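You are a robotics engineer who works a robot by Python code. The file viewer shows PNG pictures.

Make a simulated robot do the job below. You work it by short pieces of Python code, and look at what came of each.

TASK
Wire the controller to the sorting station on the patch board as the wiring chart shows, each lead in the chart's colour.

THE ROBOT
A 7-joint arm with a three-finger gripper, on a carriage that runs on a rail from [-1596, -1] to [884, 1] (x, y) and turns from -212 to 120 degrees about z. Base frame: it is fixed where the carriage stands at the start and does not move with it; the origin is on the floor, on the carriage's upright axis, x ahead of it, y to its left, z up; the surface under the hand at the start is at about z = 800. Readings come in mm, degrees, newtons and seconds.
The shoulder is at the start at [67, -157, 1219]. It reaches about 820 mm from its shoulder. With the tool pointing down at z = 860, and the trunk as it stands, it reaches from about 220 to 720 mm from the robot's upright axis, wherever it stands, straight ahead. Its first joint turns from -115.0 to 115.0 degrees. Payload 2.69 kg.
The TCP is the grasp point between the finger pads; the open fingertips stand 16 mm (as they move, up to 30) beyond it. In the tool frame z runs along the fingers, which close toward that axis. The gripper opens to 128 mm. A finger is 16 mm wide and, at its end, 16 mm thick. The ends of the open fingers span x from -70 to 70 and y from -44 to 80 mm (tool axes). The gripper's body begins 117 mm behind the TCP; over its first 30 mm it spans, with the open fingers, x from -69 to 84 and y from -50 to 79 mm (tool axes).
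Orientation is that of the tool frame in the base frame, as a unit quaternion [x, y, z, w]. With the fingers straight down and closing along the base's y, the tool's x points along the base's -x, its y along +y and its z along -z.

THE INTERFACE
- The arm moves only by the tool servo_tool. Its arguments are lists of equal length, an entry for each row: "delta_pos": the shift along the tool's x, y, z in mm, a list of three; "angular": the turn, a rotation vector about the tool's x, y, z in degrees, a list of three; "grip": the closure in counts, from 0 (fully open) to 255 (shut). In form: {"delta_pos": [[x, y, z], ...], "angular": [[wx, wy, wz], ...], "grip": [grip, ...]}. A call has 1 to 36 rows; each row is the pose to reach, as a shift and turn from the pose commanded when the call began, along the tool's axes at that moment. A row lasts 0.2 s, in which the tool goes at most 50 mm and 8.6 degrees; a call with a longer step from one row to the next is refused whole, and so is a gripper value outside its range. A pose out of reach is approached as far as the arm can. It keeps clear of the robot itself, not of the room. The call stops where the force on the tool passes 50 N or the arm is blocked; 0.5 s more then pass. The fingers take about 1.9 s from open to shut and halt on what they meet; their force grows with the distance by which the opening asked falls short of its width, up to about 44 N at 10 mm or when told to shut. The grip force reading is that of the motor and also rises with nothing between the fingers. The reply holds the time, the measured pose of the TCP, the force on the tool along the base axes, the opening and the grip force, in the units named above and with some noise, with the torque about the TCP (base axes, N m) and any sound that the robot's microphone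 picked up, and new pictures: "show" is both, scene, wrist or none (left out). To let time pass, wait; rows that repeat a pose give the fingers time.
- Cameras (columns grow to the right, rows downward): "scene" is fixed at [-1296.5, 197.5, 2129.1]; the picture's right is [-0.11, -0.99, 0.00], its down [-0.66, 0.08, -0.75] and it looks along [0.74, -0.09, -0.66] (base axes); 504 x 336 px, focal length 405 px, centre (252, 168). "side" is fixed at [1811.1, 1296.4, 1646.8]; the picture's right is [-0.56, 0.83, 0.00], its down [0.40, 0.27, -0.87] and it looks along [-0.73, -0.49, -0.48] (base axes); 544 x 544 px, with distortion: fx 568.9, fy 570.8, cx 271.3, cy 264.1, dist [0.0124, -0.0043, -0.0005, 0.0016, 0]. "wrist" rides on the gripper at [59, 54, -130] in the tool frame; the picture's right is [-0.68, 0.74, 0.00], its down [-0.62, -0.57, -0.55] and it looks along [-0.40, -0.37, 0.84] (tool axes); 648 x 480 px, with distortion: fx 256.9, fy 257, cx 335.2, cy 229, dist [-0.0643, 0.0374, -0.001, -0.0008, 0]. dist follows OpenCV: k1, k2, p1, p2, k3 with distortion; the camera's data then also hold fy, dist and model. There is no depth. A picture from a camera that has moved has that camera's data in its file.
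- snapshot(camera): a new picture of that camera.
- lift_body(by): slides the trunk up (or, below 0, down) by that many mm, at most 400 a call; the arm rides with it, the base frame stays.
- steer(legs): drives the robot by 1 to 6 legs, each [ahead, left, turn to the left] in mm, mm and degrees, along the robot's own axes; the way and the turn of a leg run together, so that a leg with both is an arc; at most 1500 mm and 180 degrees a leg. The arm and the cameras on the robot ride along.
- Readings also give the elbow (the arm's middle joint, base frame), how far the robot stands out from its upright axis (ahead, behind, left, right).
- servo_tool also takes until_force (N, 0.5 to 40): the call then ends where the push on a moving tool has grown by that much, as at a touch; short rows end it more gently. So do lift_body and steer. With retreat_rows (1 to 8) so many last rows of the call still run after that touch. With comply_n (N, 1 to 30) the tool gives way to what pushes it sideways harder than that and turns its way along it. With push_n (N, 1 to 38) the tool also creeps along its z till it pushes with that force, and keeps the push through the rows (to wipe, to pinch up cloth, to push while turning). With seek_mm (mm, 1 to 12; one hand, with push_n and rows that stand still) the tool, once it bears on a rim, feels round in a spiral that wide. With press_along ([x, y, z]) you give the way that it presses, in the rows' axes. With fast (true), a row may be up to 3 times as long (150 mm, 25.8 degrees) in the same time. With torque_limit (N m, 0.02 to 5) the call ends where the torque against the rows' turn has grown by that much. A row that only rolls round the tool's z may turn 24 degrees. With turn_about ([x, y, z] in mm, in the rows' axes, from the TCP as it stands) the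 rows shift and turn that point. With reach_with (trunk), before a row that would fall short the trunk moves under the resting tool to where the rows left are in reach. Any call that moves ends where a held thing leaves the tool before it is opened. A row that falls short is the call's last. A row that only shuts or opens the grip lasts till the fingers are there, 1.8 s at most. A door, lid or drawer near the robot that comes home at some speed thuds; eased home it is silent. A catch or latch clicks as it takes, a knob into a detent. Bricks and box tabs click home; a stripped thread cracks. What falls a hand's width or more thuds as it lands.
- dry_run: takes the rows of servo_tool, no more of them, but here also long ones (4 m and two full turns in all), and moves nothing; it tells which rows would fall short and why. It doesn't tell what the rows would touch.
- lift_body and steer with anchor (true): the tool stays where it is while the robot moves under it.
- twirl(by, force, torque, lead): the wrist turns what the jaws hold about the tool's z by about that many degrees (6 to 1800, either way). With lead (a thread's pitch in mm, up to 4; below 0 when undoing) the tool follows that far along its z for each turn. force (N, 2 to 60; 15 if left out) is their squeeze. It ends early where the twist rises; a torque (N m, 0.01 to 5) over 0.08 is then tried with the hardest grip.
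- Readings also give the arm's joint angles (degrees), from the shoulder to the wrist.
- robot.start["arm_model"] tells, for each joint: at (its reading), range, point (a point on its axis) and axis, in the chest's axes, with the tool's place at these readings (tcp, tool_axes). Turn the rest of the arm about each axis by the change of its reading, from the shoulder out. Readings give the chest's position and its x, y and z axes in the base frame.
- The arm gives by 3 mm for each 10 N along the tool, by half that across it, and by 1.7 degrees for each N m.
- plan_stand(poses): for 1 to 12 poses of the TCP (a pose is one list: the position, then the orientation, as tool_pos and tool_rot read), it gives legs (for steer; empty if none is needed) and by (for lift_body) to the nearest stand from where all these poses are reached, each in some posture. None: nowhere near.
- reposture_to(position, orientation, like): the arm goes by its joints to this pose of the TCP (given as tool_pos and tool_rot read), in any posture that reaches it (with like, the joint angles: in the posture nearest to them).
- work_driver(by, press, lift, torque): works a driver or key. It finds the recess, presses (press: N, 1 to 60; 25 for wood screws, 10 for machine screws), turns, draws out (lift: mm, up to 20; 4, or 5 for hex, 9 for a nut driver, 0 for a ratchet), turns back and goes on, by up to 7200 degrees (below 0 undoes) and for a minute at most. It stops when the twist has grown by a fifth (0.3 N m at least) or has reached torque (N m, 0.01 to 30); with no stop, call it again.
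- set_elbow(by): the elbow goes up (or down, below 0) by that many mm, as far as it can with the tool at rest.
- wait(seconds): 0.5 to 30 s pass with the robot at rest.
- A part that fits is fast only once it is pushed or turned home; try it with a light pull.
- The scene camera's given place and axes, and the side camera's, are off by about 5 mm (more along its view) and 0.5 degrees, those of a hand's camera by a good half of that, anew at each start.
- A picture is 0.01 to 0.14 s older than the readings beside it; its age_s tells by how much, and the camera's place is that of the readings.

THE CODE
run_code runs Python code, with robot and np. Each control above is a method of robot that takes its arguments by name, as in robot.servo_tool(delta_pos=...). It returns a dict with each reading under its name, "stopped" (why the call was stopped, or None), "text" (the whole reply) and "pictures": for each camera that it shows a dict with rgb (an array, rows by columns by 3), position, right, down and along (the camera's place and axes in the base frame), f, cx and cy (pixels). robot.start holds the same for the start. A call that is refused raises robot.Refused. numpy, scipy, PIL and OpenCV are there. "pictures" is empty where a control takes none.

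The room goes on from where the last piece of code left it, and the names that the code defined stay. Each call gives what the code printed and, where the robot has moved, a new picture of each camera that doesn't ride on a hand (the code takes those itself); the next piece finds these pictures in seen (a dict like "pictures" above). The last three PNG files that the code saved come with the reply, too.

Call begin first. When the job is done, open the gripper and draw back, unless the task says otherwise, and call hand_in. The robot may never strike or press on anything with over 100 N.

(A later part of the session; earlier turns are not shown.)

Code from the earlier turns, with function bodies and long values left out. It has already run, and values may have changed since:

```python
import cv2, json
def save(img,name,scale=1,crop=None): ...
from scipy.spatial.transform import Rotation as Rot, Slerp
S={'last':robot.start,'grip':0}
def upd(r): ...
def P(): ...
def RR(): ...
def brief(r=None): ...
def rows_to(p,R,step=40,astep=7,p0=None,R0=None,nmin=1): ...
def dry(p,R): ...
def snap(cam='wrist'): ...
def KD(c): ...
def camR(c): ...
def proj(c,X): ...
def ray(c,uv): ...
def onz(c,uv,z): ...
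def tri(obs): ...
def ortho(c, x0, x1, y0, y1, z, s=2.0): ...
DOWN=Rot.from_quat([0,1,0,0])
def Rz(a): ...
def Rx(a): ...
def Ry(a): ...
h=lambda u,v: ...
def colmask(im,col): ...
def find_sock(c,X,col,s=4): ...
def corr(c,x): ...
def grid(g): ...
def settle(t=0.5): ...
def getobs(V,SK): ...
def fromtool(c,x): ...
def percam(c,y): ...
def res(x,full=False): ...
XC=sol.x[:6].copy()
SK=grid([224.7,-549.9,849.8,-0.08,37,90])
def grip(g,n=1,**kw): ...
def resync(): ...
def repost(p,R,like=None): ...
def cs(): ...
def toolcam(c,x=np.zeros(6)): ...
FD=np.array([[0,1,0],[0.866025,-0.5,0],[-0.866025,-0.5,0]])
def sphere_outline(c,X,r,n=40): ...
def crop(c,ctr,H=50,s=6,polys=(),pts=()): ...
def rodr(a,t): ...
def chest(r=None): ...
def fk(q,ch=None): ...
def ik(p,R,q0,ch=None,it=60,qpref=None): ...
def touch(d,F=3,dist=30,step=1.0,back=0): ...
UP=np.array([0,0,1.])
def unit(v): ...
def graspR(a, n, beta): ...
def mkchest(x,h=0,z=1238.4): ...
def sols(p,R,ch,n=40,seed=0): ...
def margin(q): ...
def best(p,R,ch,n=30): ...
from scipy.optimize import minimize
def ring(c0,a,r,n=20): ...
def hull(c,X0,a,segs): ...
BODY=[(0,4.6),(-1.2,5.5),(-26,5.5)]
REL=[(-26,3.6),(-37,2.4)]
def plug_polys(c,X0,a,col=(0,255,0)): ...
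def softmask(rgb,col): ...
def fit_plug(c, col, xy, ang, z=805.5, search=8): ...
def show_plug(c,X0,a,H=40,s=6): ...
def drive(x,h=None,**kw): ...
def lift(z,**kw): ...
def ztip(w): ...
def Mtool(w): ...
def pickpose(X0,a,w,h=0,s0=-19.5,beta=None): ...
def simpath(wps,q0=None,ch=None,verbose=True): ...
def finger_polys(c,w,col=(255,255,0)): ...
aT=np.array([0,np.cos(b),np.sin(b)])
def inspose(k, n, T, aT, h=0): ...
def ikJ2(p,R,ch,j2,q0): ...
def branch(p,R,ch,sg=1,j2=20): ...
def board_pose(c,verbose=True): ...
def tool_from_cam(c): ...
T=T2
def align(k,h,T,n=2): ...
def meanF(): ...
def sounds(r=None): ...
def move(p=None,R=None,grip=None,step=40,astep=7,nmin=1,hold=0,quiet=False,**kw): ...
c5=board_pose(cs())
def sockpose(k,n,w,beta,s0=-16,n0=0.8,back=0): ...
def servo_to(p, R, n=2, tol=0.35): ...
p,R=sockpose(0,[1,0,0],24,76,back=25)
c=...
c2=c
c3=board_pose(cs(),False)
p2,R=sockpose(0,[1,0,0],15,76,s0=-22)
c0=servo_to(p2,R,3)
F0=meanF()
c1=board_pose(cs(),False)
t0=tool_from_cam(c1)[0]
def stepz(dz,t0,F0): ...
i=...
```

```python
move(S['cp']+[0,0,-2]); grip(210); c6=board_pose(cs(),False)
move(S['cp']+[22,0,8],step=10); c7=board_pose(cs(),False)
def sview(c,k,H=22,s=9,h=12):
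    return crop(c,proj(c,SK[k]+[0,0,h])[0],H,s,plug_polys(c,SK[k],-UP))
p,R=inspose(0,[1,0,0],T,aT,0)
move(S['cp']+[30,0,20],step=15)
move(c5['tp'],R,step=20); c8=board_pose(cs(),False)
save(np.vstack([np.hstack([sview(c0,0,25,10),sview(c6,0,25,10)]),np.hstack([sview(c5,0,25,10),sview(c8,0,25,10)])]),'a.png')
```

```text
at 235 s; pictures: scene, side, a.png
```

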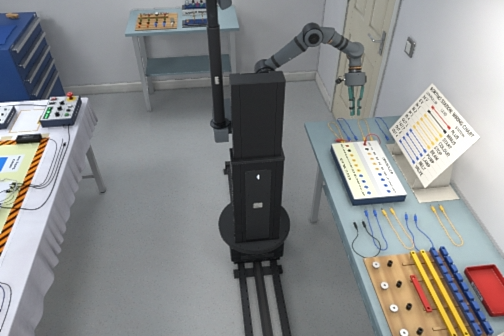

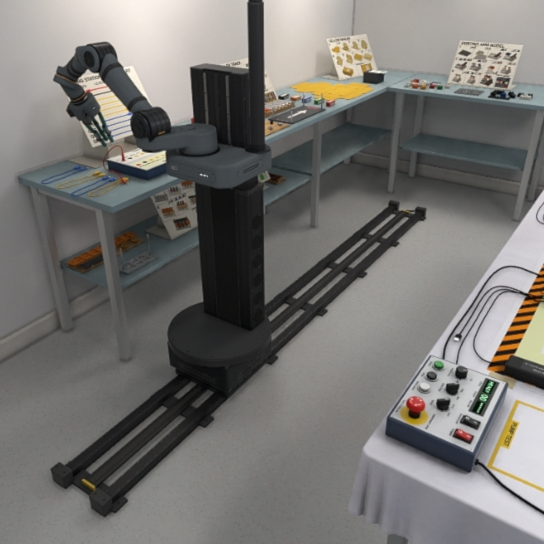

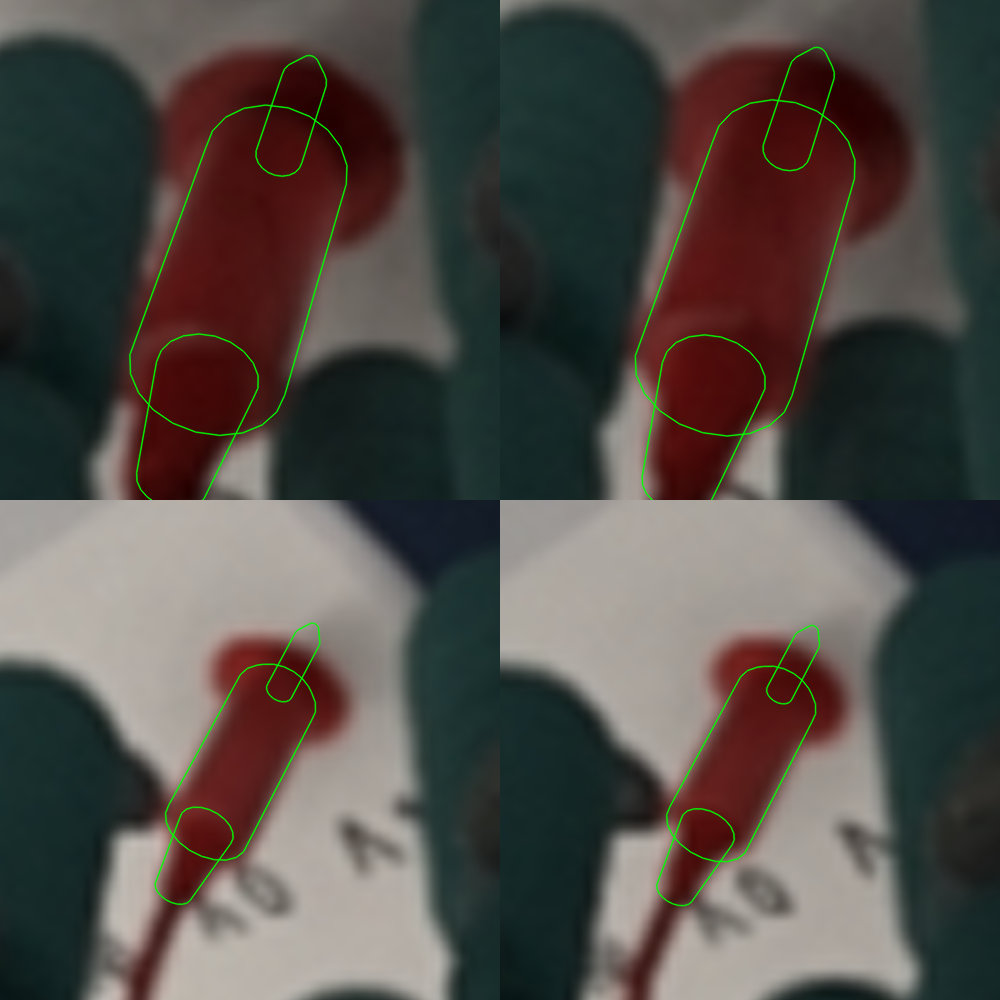

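```python
move([360,-440,1000],Rz(-45)*DOWN,grip=0); brief(); move([360,-440,930]); cA=cs()
move([350,-400,930],Rz(-120)*DOWN); cB=cs(); brief()
save(np.hstack([ortho(k,230,480,-600,-320,808,3) for k in (cA,cB)]),'a.png')
```

```text
t 237.0 pos [361.8, -440.2, 1002.8] q [0.384, 0.923, 0.0, 0.002] F [0.1, 0.3, 0.4] w 127.9 gf 0.0 J [38.7, 71.2, 24.4, 99.4, -17.7, 65.9, -82.9] stop None
t 241.5 pos [351.1, -401.0, 931.8] q [0.867, 0.498, 0.0, 0.002] F [0.4, 0.7, -0.2] w 127.9 gf 0.1 J [28.3, 86.4, 30.9, 108.0, -12.4, 47.6, -7.1] stop None
at 241 s; pictures: scene, side, a.png
```

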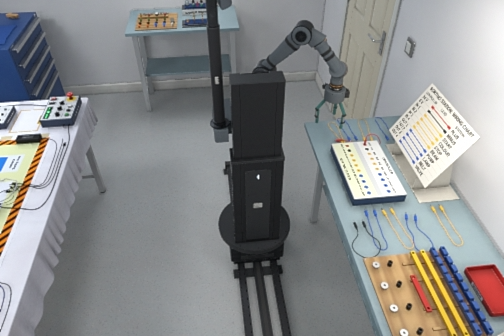

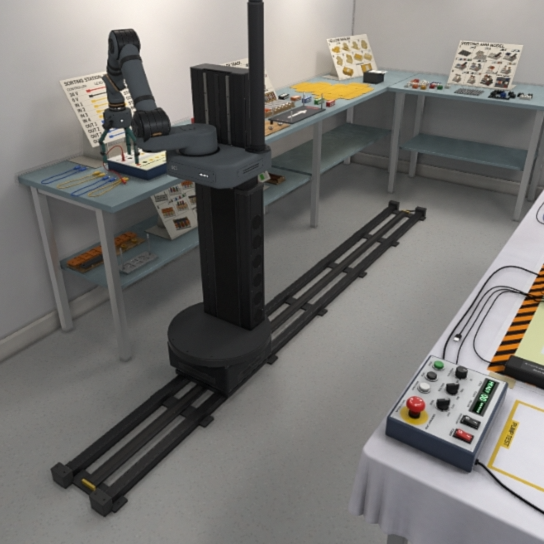

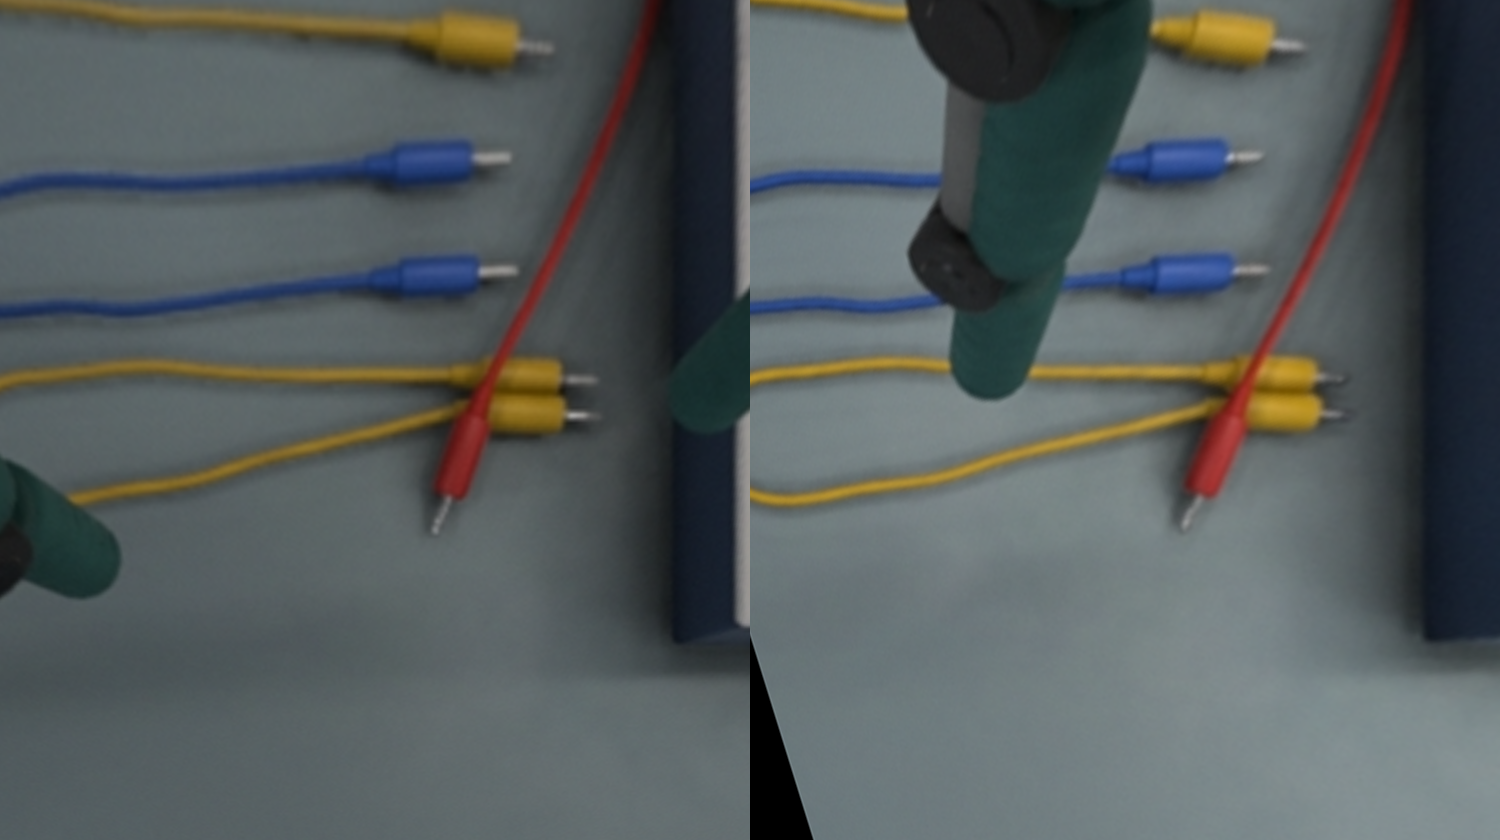

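```python
def dirv(az,el=0):
    az,el=np.radians([az,el]); return np.array([np.cos(az)*np.cos(el),np.sin(az)*np.cos(el),np.sin(el)])
def fingermask(rgb):
    f=rgb.astype(float); r,g,b=f[...,0],f[...,1],f[...,2]
    return (g>1.35*r)&(g>=b*0.95)&(g-r>14)
def fit3(cams,col,ctr,az,el=0,free=True,search=6):
    data=[]; s=3; H=42
    for c in cams:
        uv=proj(c,ctr)[0]; x0,y0=int(uv[0]-H),int(uv[1]-H)
        im=cv2.warpAffine(np.ascontiguousarray(c['rgb']),np.array([[s,0,-x0*s],[0,s,-y0*s]],float),(2*H*s,2*H*s),flags=cv2.INTER_CUBIC)
        m=softmask(im,col); m=np.clip(m/max(np.percentile(m,98.5),0.2),0,1)-0.45
        m[fingermask(im)]=0; data.append((c,x0,y0,m))
    def cost(x):
        a=dirv(x[3],x[4]); X0=x[:3]+13*a; t=0
        for c,x0,y0,m in data:
            M=np.zeros(m.shape,np.uint8)
            for sg in (BODY,REL): cv2.fillConvexPoly(M,np.round((hull(c,X0,a,sg)-[x0,y0])*s*16).astype(np.int32),255,cv2.LINE_AA,4)
            M=cv2.GaussianBlur(M.astype(np.float32)/255,(0,0),2); t-=np.sum(M*m)/max(M.sum(),1)
        return t/len(data)
    x=np.r_[ctr,az,el].astype(float)
    x=min([x+[dx,dy,0,da,0] for dx in np.arange(-search,search+1,3) for dy in np.arange(-search,search+1,3) for da in (-12,0,12)],key=cost)
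    idx=[0,1,2,3,4] if free else [0,1,3]; st=np.array([1,1,1,3,3.])[idx]
    for sc in (2,1,0.6):
        def f(y): z=x.copy(); z[idx]=y; return cost(z)
        o=minimize(f,x[idx],method='Nelder-Mead',options=dict(initial_simplex=x[idx]+np.vstack([np.zeros(len(idx)),np.diag(st)*sc]),xatol=0.05,fatol=2e-4)); x[idx]=o.x
    a=dirv(x[3],x[4]); print('fit ctr',x,'score',round(-o.fun,2)); return x[:3]+13*a,a
X0,a=fit3([cA,cB,c8],'r',[326.5,-448,812],70,-12)
save(np.hstack([show_plug(k,X0,a,30,7) for k in (cA,cB,c8)]),'a.png')
move([400,-420,1000],Rz(-90)*DOWN,grip=200)
r=upd(robot.steer(legs=[[0,0,-45]],anchor=True)); resync(); brief(); print(r['robot x, y, heading'],r['stands out'],r['chest position'])
r=upd(robot.steer(legs=[[0,0,-45]],anchor=True)); resync(); brief(); print(r['robot x, y, heading'],r['stands out'],r['chest position'])
```

```text
fit ctr [ 325.78 -448.31  811.86   69.16   -9.15] score 0.39
t 249.9 pos [402.9, -421.0, 1001.6] q [0.708, 0.706, -0.001, 0.0] F [-0.9, 0.1, -0.2] w 26.9 gf 0.1 J [-4.5, 62.4, 10.3, 121.8, -14.8, 55.8, -27.6] stop None
[300.2, -0.9, -44.8] [646.0, 1578.0, 646.0, 1576.0] [302.5, -0.1, 1135.7]
t 256.6 pos [400.9, -420.7, 1001.8] q [0.708, 0.706, -0.001, 0.001] F [0.6, -0.1, -0.6] w 26.9 gf 0.0 J [-40.9, 41.9, 3.0, 131.6, -14.0, 52.7, -14.6] stop None
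[301.4, 1.5, -89.9] [490.0, 218.0, 792.0, 2108.0] [302.4, -0.2, 1135.7]
at 257 s; pictures: scene, side, a.png
```

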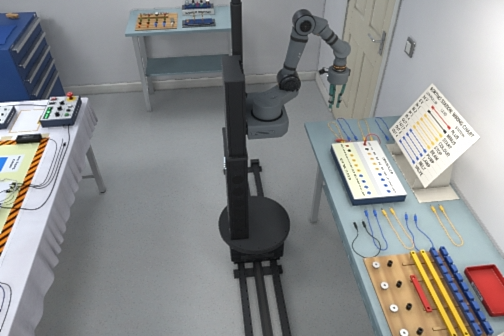

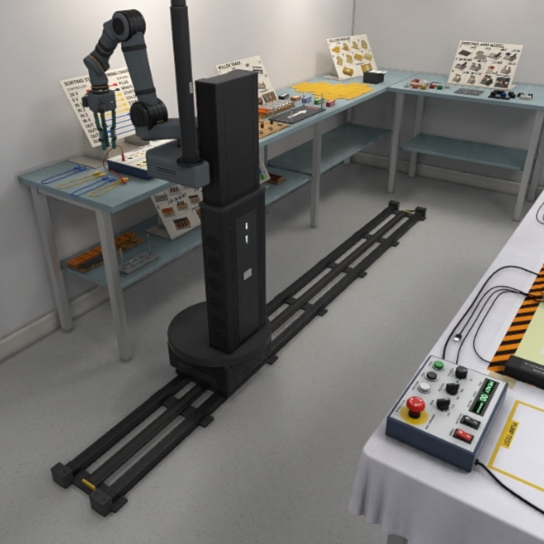

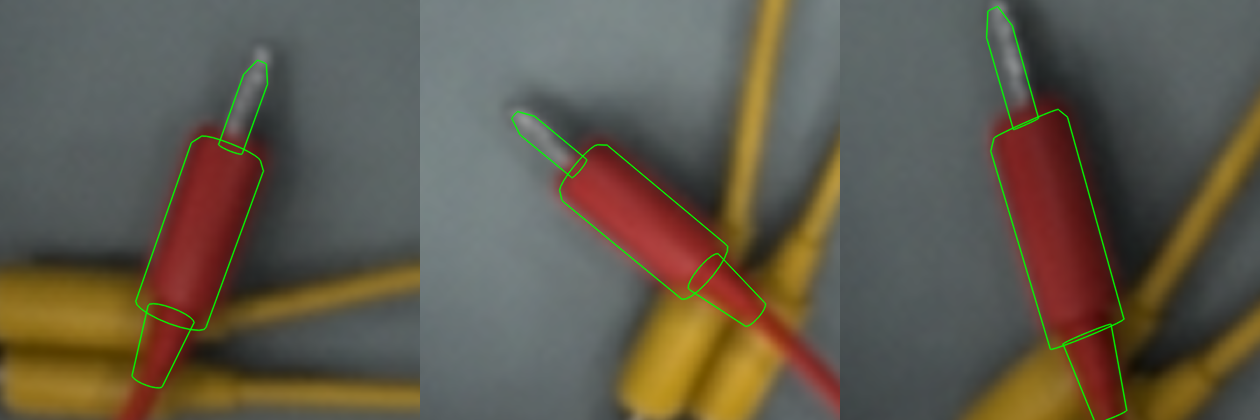

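```python
BODY=[(0,5.0),(-1.2,5.8),(-27,5.8)]; REL=[(-27,3.7),(-38,2.5)]; PIN=[(0,1.8),(10.5,1.8),(13,0.7)]
X0,a=fit3([cA,cB,c8],'r',[326,-448,812],70,-10,search=0); ctr=X0-13*a
def Etool(w): return np.array([0,-(w/2+8)/2,ztip(w)])   # midpoint of the end faces of the two pinching fingers
def toppose(X0,a,w,tilt=28,s0=-13,below=3,h=0,zmin=804):
    ah=unit([a[0],a[1],0]); R=graspR(ah,UP,tilt); Q=X0+a*s0
    zt=R.apply([0,0,1]); t=min(below,Q[2]-zmin)/(-zt[2]); E=Q+zt*t+UP*h
    return E-R.apply(Etool(w)),R
p,R=toppose(X0,a,14,28,-11,3); print(p)
pS,RS=toppose(np.array([320,-375,806.]),dirv(165),14,37,-11,3)
simpath([(p+[0,0,50],R),(p,R),(p+[0,0,40],R),(pS+[0,0,40],RS),(pS,RS)])
move(p+[0,0,60],R,grip=208); move(p+[0,0,20],step=15); c=cs(); brief()
save(crop(c,(335,200),60,6,plug_polys(c,X0,a)),'a.png')
```

```text
fit ctr [ 325.57 -448.23  810.81   70.93  -18.38] score 0.36
[ 324.6  -451.03  835.31]
[ -13.   21.   43.  108.  -12.   66. -102.] 15
[ -13.   22.   52.  106.   -9.   58. -101.] 15
[ -13.   21.   45.  108.  -12.   64. -102.] 15
[ -29.    1.   42.  137.  -57.   44. -103.] 10
[-28.  -1.  51. 135. -62.  39. -93.] 10
t 260.7 pos [324.3, -450.1, 855.9] q [0.163, 0.957, 0.238, 0.041] F [-0.1, -0.3, -0.4] w 23.3 gf 0.1 J [-11.9, 20.6, 48.2, 107.6, -9.7, 60.7, -100.9] stop None
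at 261 s; pictures: scene, side, a.png
```

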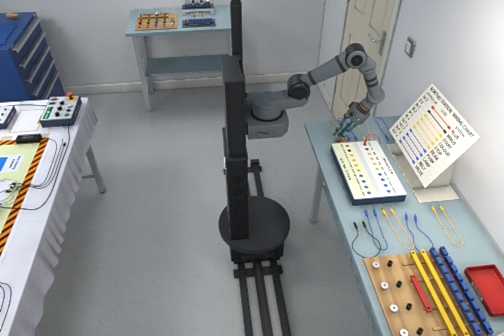

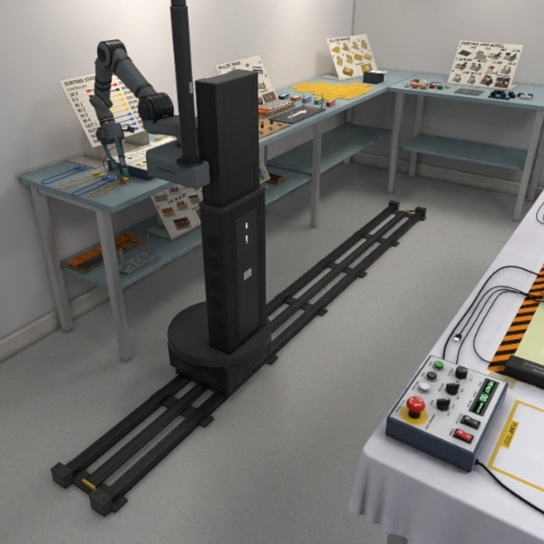

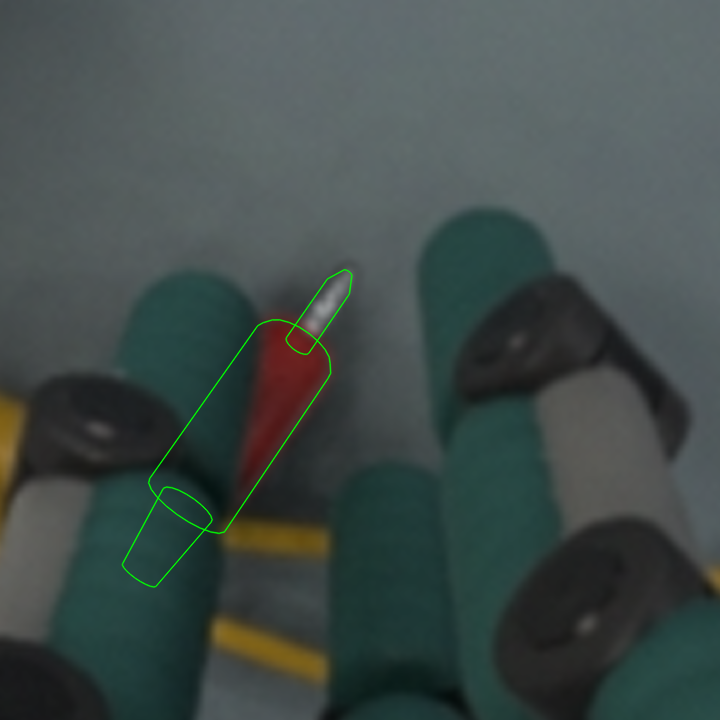

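```python
r=move(p+[0,0,0.5],step=4,until_force=3); brief()
grip(255); brief(); c1=cs()
Rg=S['cR']; pg=S['cp'].copy(); X0t=Rg.inv().apply(X0-pg); at=Rg.inv().apply(a)
move(S['cp']+[0,0,30],step=10)
def carrypose(X0t,at,X0w,aw,nw=UP):
    nt=unit(np.cross([1,0,0],-at)); aw=unit(aw); nw=unit(nw-aw*np.dot(nw,aw))
    A=np.array([at,nt,np.cross(at,nt)]).T; B=np.array([aw,nw,np.cross(aw,nw)]).T
    R=Rot.from_matrix(B@A.T); return X0w-R.apply(X0t),R
pS,RS=carrypose(X0t,at,np.array([315,-385,806.]),dirv(170))
move(pS+[0,0,25],RS,step=20,astep=6); brief(); c2=cs()
r=touch([0,0,-1],2.5,30); brief(); print(pS)
grip(200); c3=cs()
move(S['cp']+[0,0,50],step=15); c4=cs()
save(np.hstack([crop(k,(335,200),50,4) for k in (c1,c2,c3,c4)]),'a.png')
save(snap('scene')['rgb'],'b.png',8,(300,95,400,175))
```

```text
t 262.0 pos [323.0, -450.3, 836.1] q [0.164, 0.956, 0.239, 0.042] F [-0.3, 0.7, 0.7] w 23.3 gf 0.1 J [-12.0, 20.7, 51.6, 106.6, -8.7, 58.0, -100.4] stop None
t 267.2 pos [323.0, -450.3, 836.3] q [0.16, 0.957, 0.238, 0.041] F [0.6, 0.2, -0.4] w 14.3 gf 43.8 J [-12.0, 20.5, 51.6, 106.6, -8.9, 58.0, -100.5] stop None
t 273.1 pos [337.8, -389.0, 854.9] q [-0.59, 0.704, 0.301, -0.256] F [-0.2, 0.2, 0.0] w 14.3 gf 43.9 J [-27.1, -9.3, 52.8, 129.1, -59.2, 52.6, -101.6] stop None
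t 279.4 pos [338.5, -388.8, 831.4] q [-0.589, 0.705, 0.3, -0.255] F [0.1, -0.2, 1.5] w 14.3 gf 44.0 J [-26.7, -9.9, 57.7, 126.9, -60.1, 50.3, -98.2] stop stopped in row 25: the force on the tool changed by as much as was asked; the commanded pose now lies on the row's line, as far along as the tool got
[ 338.33 -389.11  828.78]
at 282 s; pictures: scene, side, a.png, b.png
```

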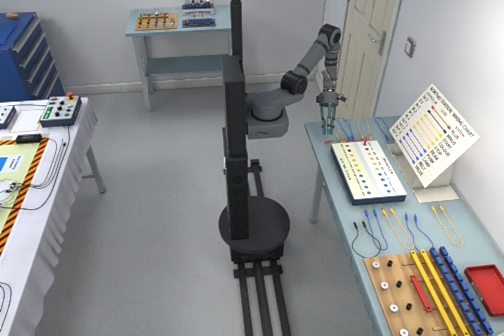

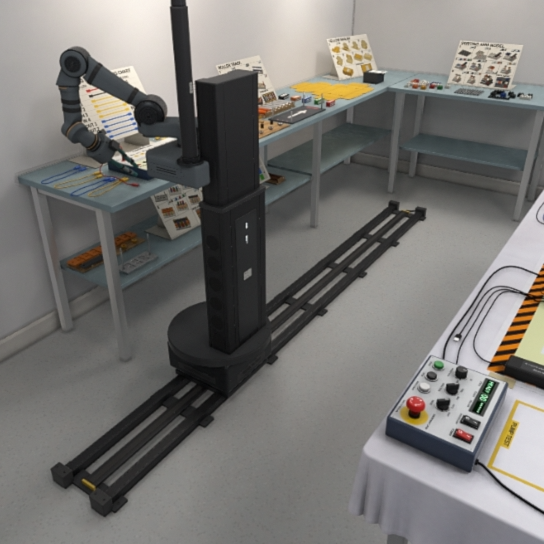

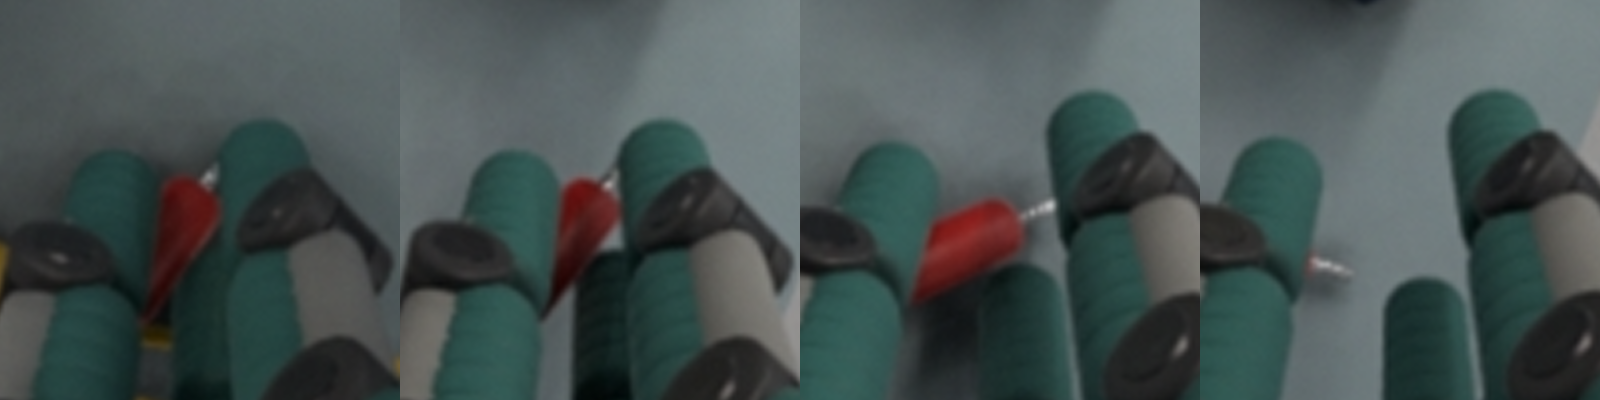

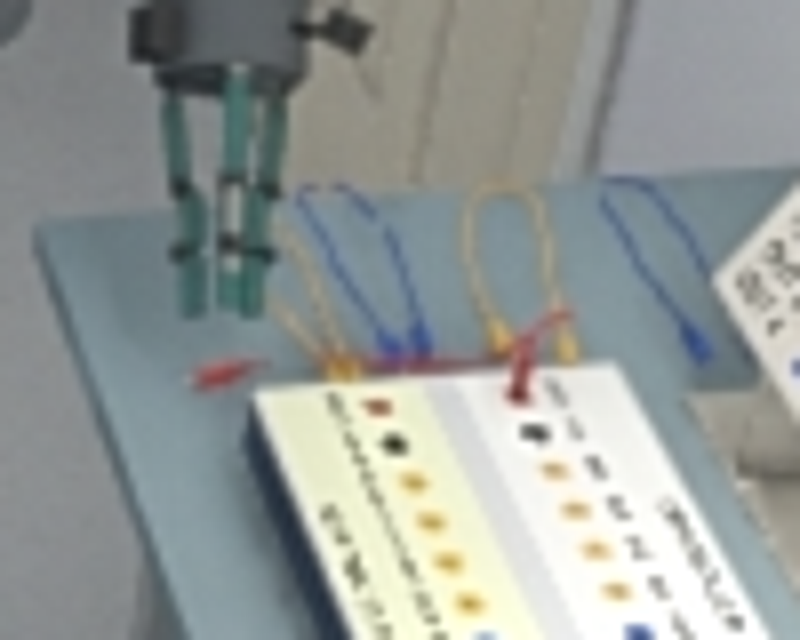

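```python
move([370,-440,950],Rz(-45)*DOWN,grip=0); cA=cs(); brief()
save(ortho(cA,190,530,-680,-320,806,3),'a.png')
```

```text
t 287.1 pos [369.3, -440.7, 949.4] q [0.381, 0.925, 0.003, 0.002] F [0.6, 0.5, 0.2] w 128.0 gf 0.1 J [-19.9, 16.8, 10.2, 139.2, -8.6, 35.6, -51.7] stop None
at 287 s; pictures: scene, side, a.png
```

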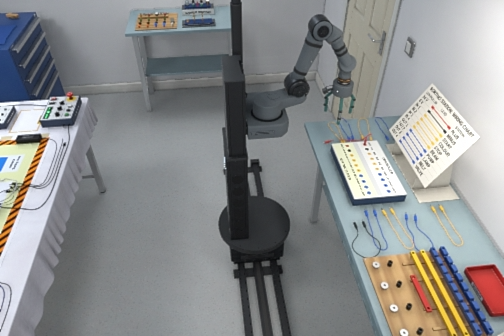

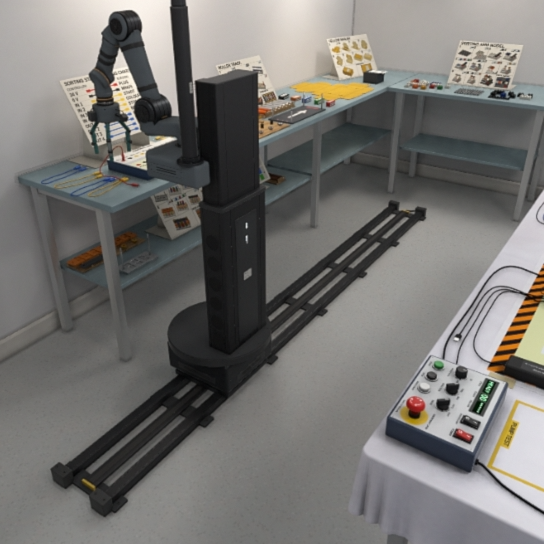

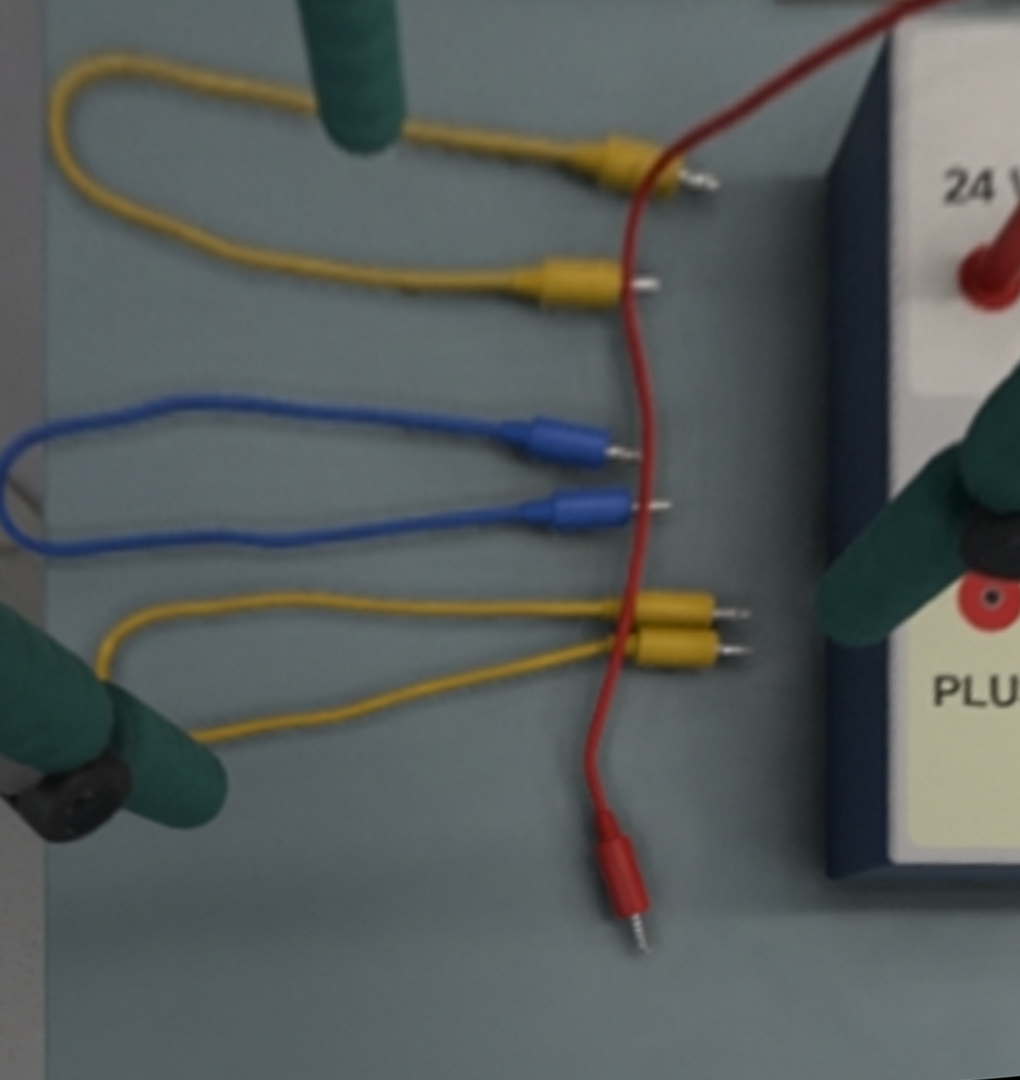

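```python
X0,a=fit3([cA],'r',[322.7,-388.3,805.8],110,0,free=False)
save(show_plug(cA,X0,a),'a.png')
def Qtool(w): return np.array([0,-(w/2+8)/2,ztip(w)-2.5])
def pickpose(X0,a,h=0,sc=-21,beta=62):
    R=graspR(a,UP,beta); b=np.radians(beta); Q=X0+a*sc; Q[2]=X0[2]-5.8+5.5*np.sin(b)+2.5+h
    return Q-R.apply(Qtool(14)),R
def nominal(sc=-21,beta=62):
    b=np.radians(beta); aT=np.array([0,np.cos(b),np.sin(b)]); nT=np.array([0,np.sin(b),-np.cos(b)])
    return Qtool(14)+aT*(13-sc)-nT*2.3,aT
p,R=pickpose(X0,a); Tn,aT=nominal(); print(p,Tn)
for x in (300,400,500):
  for z in (1136,1220):
    ch=mkchest(x,-90,z); print(x,z,branch(p,R,ch,1,10),branch(*inspose(10,[1,0,0],Tn,aT,0),ch,1,10),branch(*inspose(10,[1,1,0],Tn,aT,0),ch,1,10))
```

```text
fit ctr [ 322.3 -388.1  805.8  107.4    0. ] score 0.35
[ 330.34 -413.75  825.89] [ 0.    6.43 56.46]
300 1136 [-17, 10, 83, 65, -47, 115, -134] [-17, 10, 29, 139, -72, 37, 58] None
300 1220 [-17, 10, 104, 37, -53, 125, -140] [-17, 10, 48, 137, -101, 32, 93] None
400 1136 [-8, 10, 82, 69, -53, 109, -135] [-3, 10, 28, 141, -86, 33, 59] None
400 1220 [-8, 10, 101, 45, -56, 116, -139] [-3, 10, 48, 139, -118, 34, 95] None
500 1136 [2, 10, 83, 65, -61, 110, -141] [11, 10, 30, 136, -91, 30, 52] None
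500 1220 [2, 10, 103, 39, -65, 118, -147] [11, 10, 48, 134, -124, 34, 86] None
at 287 s; pictures: a.png
```

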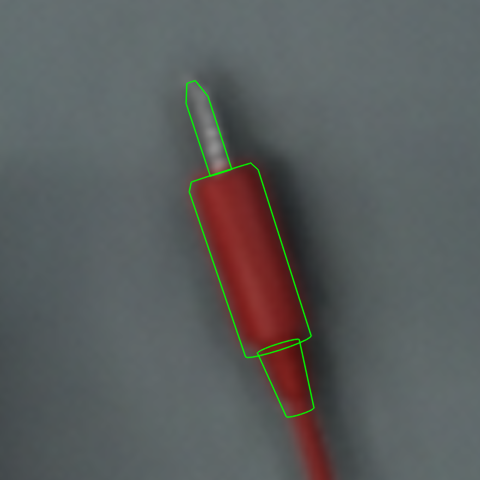

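```python
def fit_tool(c,col,X0t,at,dofs,prior=None,w=None):
    # refine a plug pose in the tool frame; dofs: list of (kind,vector), kind 't' shift or 'r' turn about the pinch
    ct=toolcam(c); uv=proj(ct,X0t-8*at)[0]; s=4; H=32; x0,y0=int(uv[0]-H),int(uv[1]-H)
    im=cv2.warpAffine(np.ascontiguousarray(c['rgb']),np.array([[s,0,-x0*s],[0,s,-y0*s]],float),(2*H*s,2*H*s),flags=cv2.INTER_CUBIC)
    f=im.astype(float)
    m={'r':(f[...,0]-f[...,1])/(f[...,0]+f[...,1]+15),'b':(f[...,2]-f[...,1])/(f[...,2]+f[...,1]+15),'y':(f[...,0]-f[...,2])/(f[...,0]+f[...,2]+15),'k':-f.mean(2)/255}[col]
    w=S['last']['grip_width'] if w is None else w
    occ=np.zeros(m.shape,np.uint8)
    for i in (0,1):
        cc=FD[i]*(w/2+8); hh=hull(ct,cc,UP,[(ztip(w)+0.8,6.5),(ztip(w)-2,8.6),(-40,8.6)])
        cv2.fillConvexPoly(occ,np.round((hh-[x0,y0])*s).astype(np.int32),1)
    if col=='k':
        cc=FD[2]*(w/2+8); hh=hull(ct,cc,UP,[(ztip(w)+0.8,6.5),(ztip(w)-2,8.6),(-40,8.6)]); cv2.fillConvexPoly(occ,np.round((hh-[x0,y0])*s).astype(np.int32),1)
    ok=occ==0
    def pose(x):
        X,a=X0t.copy(),at.copy(); piv=X0t-21*at
        for v,(k,d) in zip(x,dofs):
            if k=='t': X=X+v*np.array(d); piv=piv+v*np.array(d)
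            else:
                Q=Rot.from_rotvec(np.array(d,float)*v*2,degrees=True); X=piv+Q.apply(X-piv); a=Q.apply(a)
        return X,a
    def rend(x,segs=(BODY,REL)):
        X,a=pose(x); M=np.zeros(m.shape,np.uint8)
        for sg in segs: cv2.fillConvexPoly(M,np.round((hull(ct,X,a,sg)-[x0,y0])*s*16).astype(np.int32),255,cv2.LINE_AA,4)
        return cv2.GaussianBlur(M.astype(np.float32)/255,(0,0),2.5)
    x=np.zeros(len(dofs))
    for it in range(3):
        M=rend(x); near=(cv2.dilate((M>0.5).astype(np.uint8),np.ones((41,41)))>0)&ok
        hi=np.percentile(m[(M>0.9)&ok],50 if it else 75); lo=np.median(m[(M<0.05)&near])
        mm=np.clip((m-lo)/(hi-lo+1e-6),0,1)
        pr=np.zeros(len(dofs)) if prior is None else np.array(prior,float)
        cost=lambda x: np.sum(((rend(x)-mm)**2)[near])/s**2+np.sum(pr*x*x)
        o=minimize(cost,x,method='Nelder-Mead',options=dict(initial_simplex=x+np.vstack([np.zeros(len(x)),np.eye(len(x))*1.2]),xatol=0.03,fatol=0.02)); x=o.x
    X,a=pose(x); return X,a,x,o.fun
def tview(c,X,a,H=32,s=8): return crop(c,(330,195),H,s,plug_polys(toolcam(c),X,a))
def pick(X0,a,col,sc=-21,beta=62,hover=45,close=True):
    p,R=pickpose(X0,a,0,sc,beta); b=np.radians(beta); nT=np.array([0,np.sin(b),-np.cos(b)])
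    r=move(p+UP*hover,R,grip=210)
    if r.get('bad'): return None
    r=move(p+UP*14,step=16); r=touch(-UP,3,9.5,1.5)
    if r['stopped']: print('early touch',P()-p); return None
    grip(220); r=touch(-UP,2.5,9,0.6); print('touch at',P()-p,bool(r['stopped']))
    c=cs(); w=S['last']['grip_width']; Tn,aT=nominal(sc,beta)
    low=(w/4+4+5.5)*np.sin(b)+(ztip(w)-2.5)*np.cos(b)+2.5
    X=Tn-13*aT; X=X+nT*(-low+5.8-X@nT)
    X,at,x,f=fit_tool(c,col,X,aT,[('t',aT),('t',[1,0,0]),('r',nT)],prior=[0,0,1]); print('along, side, yaw/2',x,round(f,1))
    S['pk']=dict(c0=c,X=X,at=at,dx=x,aT=aT,nT=nT,Tn=Tn,col=col)
    if close: return finish_pick()
def finish_pick():
    k=S['pk']; x=k['dx']
    if (abs(x[0])>1.5 or abs(x[1])>1.5) and abs(x[0])<7 and abs(x[1])<4:
        d=S['cR'].apply(k['aT']*x[0]+np.array([1,0,0])*x[1]*0.7); move(S['cp']+UP*1.5); move(S['cp']+d); touch(-UP,2.5,4,0.5); x=x*0
    move(S['cp']-UP*1.3); grip(255); w=S['last']['grip_width']
    move(S['cp']+UP*20,step=8); c=cs(); print('grip',w,S['last']['grip_width'])
    return inhand(c,k['Tn']+k['aT']*x[0],k['aT'],k['col'],[tview(k['c0'],k['X'],k['at'])])
def inhand(c,T,aT,col,ims=[]):
    nT=unit(np.cross([1,0,0],-aT))
    X,at,x,f=fit_tool(c,col,T-13*aT,aT,[('t',aT),('t',nT),('r',[1,0,0])],prior=[0.3,1,1]); print('in hand: along, n, pitch/2',x,round(f,1))
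    S['T']=X+13*at; S['aT']=at; S['col']=col; print('T',S['T'],'beta',np.degrees(np.arcsin(at[2])))
    save(np.hstack(ims+[tview(c,X,at),crop(c,(330,195),32,8)]),'a.png'); return c
p,R=pickpose(X0,a); simpath([(p+UP*45,R),(p,R)]); print(dry(p+UP*45,R))
pick(X0,a,'r'); brief()
```

```text
[  -6.   -5.   74.   73.  -44.  116. -132.] 11
[  -7.   -4.   83.   66.  -44.  114. -131.] 11
every row is in reach
touch at [-0.14 -0.75  1.51] True
along, side, yaw/2 [ 0.9   0.49 -0.08] 6.0
grip 14.0 14.0
in hand: along, n, pitch/2 [ 1.56 -0.93 -0.14] 9.0
T [ 0.    6.92 59.  ] beta 61.711998851614524
t 302.9 pos [329.9, -412.7, 847.0] q [-0.129, 0.846, 0.512, -0.078] F [-0.2, 0.7, 0.4] w 14.0 gf 43.6 J [-6.3, -4.6, 79.3, 68.4, -44.2, 115.9, -132.0] stop None
at 303 s; pictures: scene, side, a.png
```

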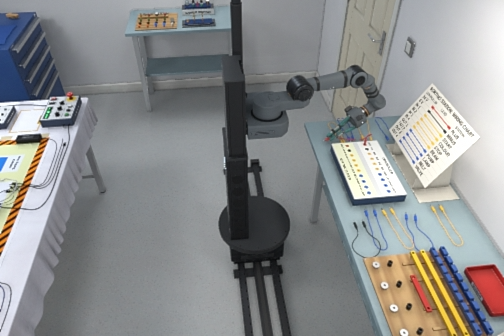

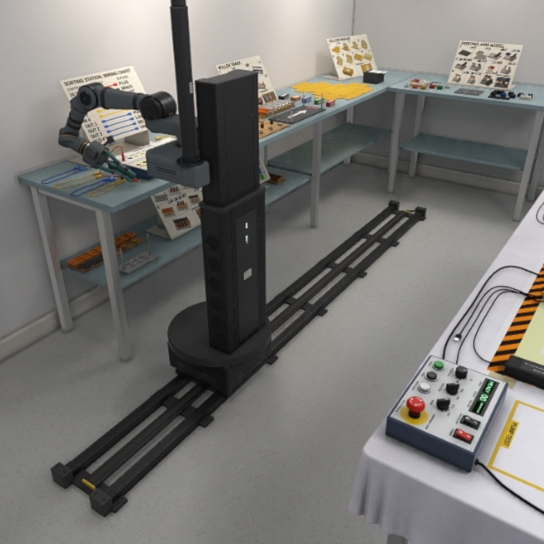

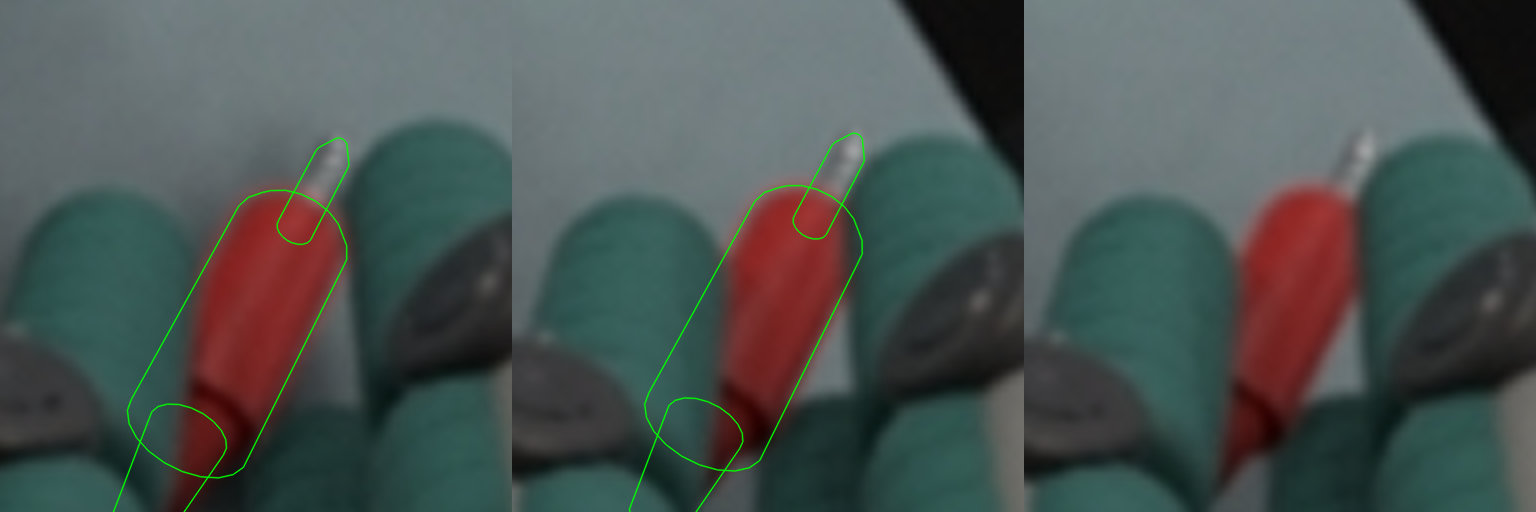

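```python
def drive(x,**kw):
    x0,y0,h0=S['last']['robot x, y, heading']; x0=S['last']['chest position'][0]
    dx=x-x0; th=np.radians(h0)
    r=upd(robot.steer(legs=[[dx*np.cos(th),-dx*np.sin(th),0]],**kw))
    if r['stopped'] or not kw.get('anchor') or np.linalg.norm(P()-S['cp'])>3: pass
    resync(); print('drive',r['robot x, y, heading'],r['stopped'],r['joint angles']); return r
move(S['cp']+[-20,-10,70],step=20)
p,R=inspose(10,[1,0,0],S['T'],S['aT'],35)
pm=(S['cp']+p)/2+[0,0,10]; w=(S['cR'].inv()*R).as_rotvec(degrees=True); print(np.linalg.norm(w))
Rm=S['cR']*Rot.from_rotvec(w/3,degrees=True)
simpath([(pm,Rm),(p,R)])
```

```text
130.7706302951289
[ -3.   3.  45.  96. -35.  94. -92.] 39
[-24.  21.  21. 137. -65.  42.  40.] 10
at 306 s; pictures: scene, side
```

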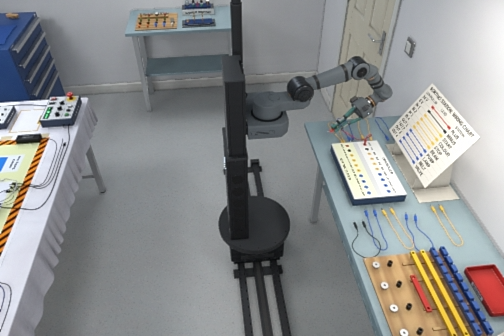

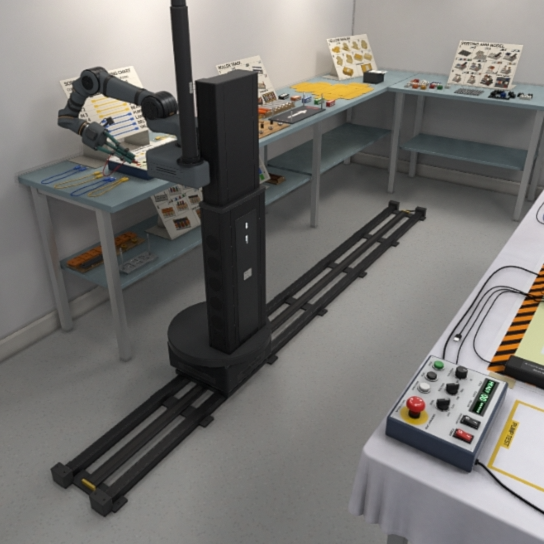

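```python
move(pm,Rm,step=25,astep=6); drive(130,anchor=True)
simpath([(p,R)]); print(dry(p,R))
move(p,R,step=25,astep=6); brief(); c=board_pose(cs())
inhand(c,S['T'],S['aT'],'r')
save(c['rgb'],'b.png',1.5)
save(snap('scene')['rgb'],'c.png',8,(300,95,400,175))
```

```text
drive [130.2, -1.2, -89.7] None [-15.1, -4.2, 49.7, 85.8, -26.1, 101.4, -82.3]
[-34.   4.  29. 122. -48.  58.  41.] 25
every row is in reach
t 318.1 pos [247.6, -460.2, 940.7] q [0.685, 0.686, -0.174, -0.172] F [0.6, 0.3, 0.1] w 14.0 gf 43.8 J [-33.9, 3.0, 28.4, 122.0, -47.7, 58.0, 41.0] stop None
board [10, 11, 13, 14, 15, 16, 17, 18] corr [ 0.52  1.07  0.53  0.01  0.07 -0.02] rms 0.04
in hand: along, n, pitch/2 [-0.45 -0.72  0.12] 20.5
T [ 0.    5.94 59.01] beta 61.95994865896657
at 320 s; pictures: scene, side, a.png, b.png, c.png
```

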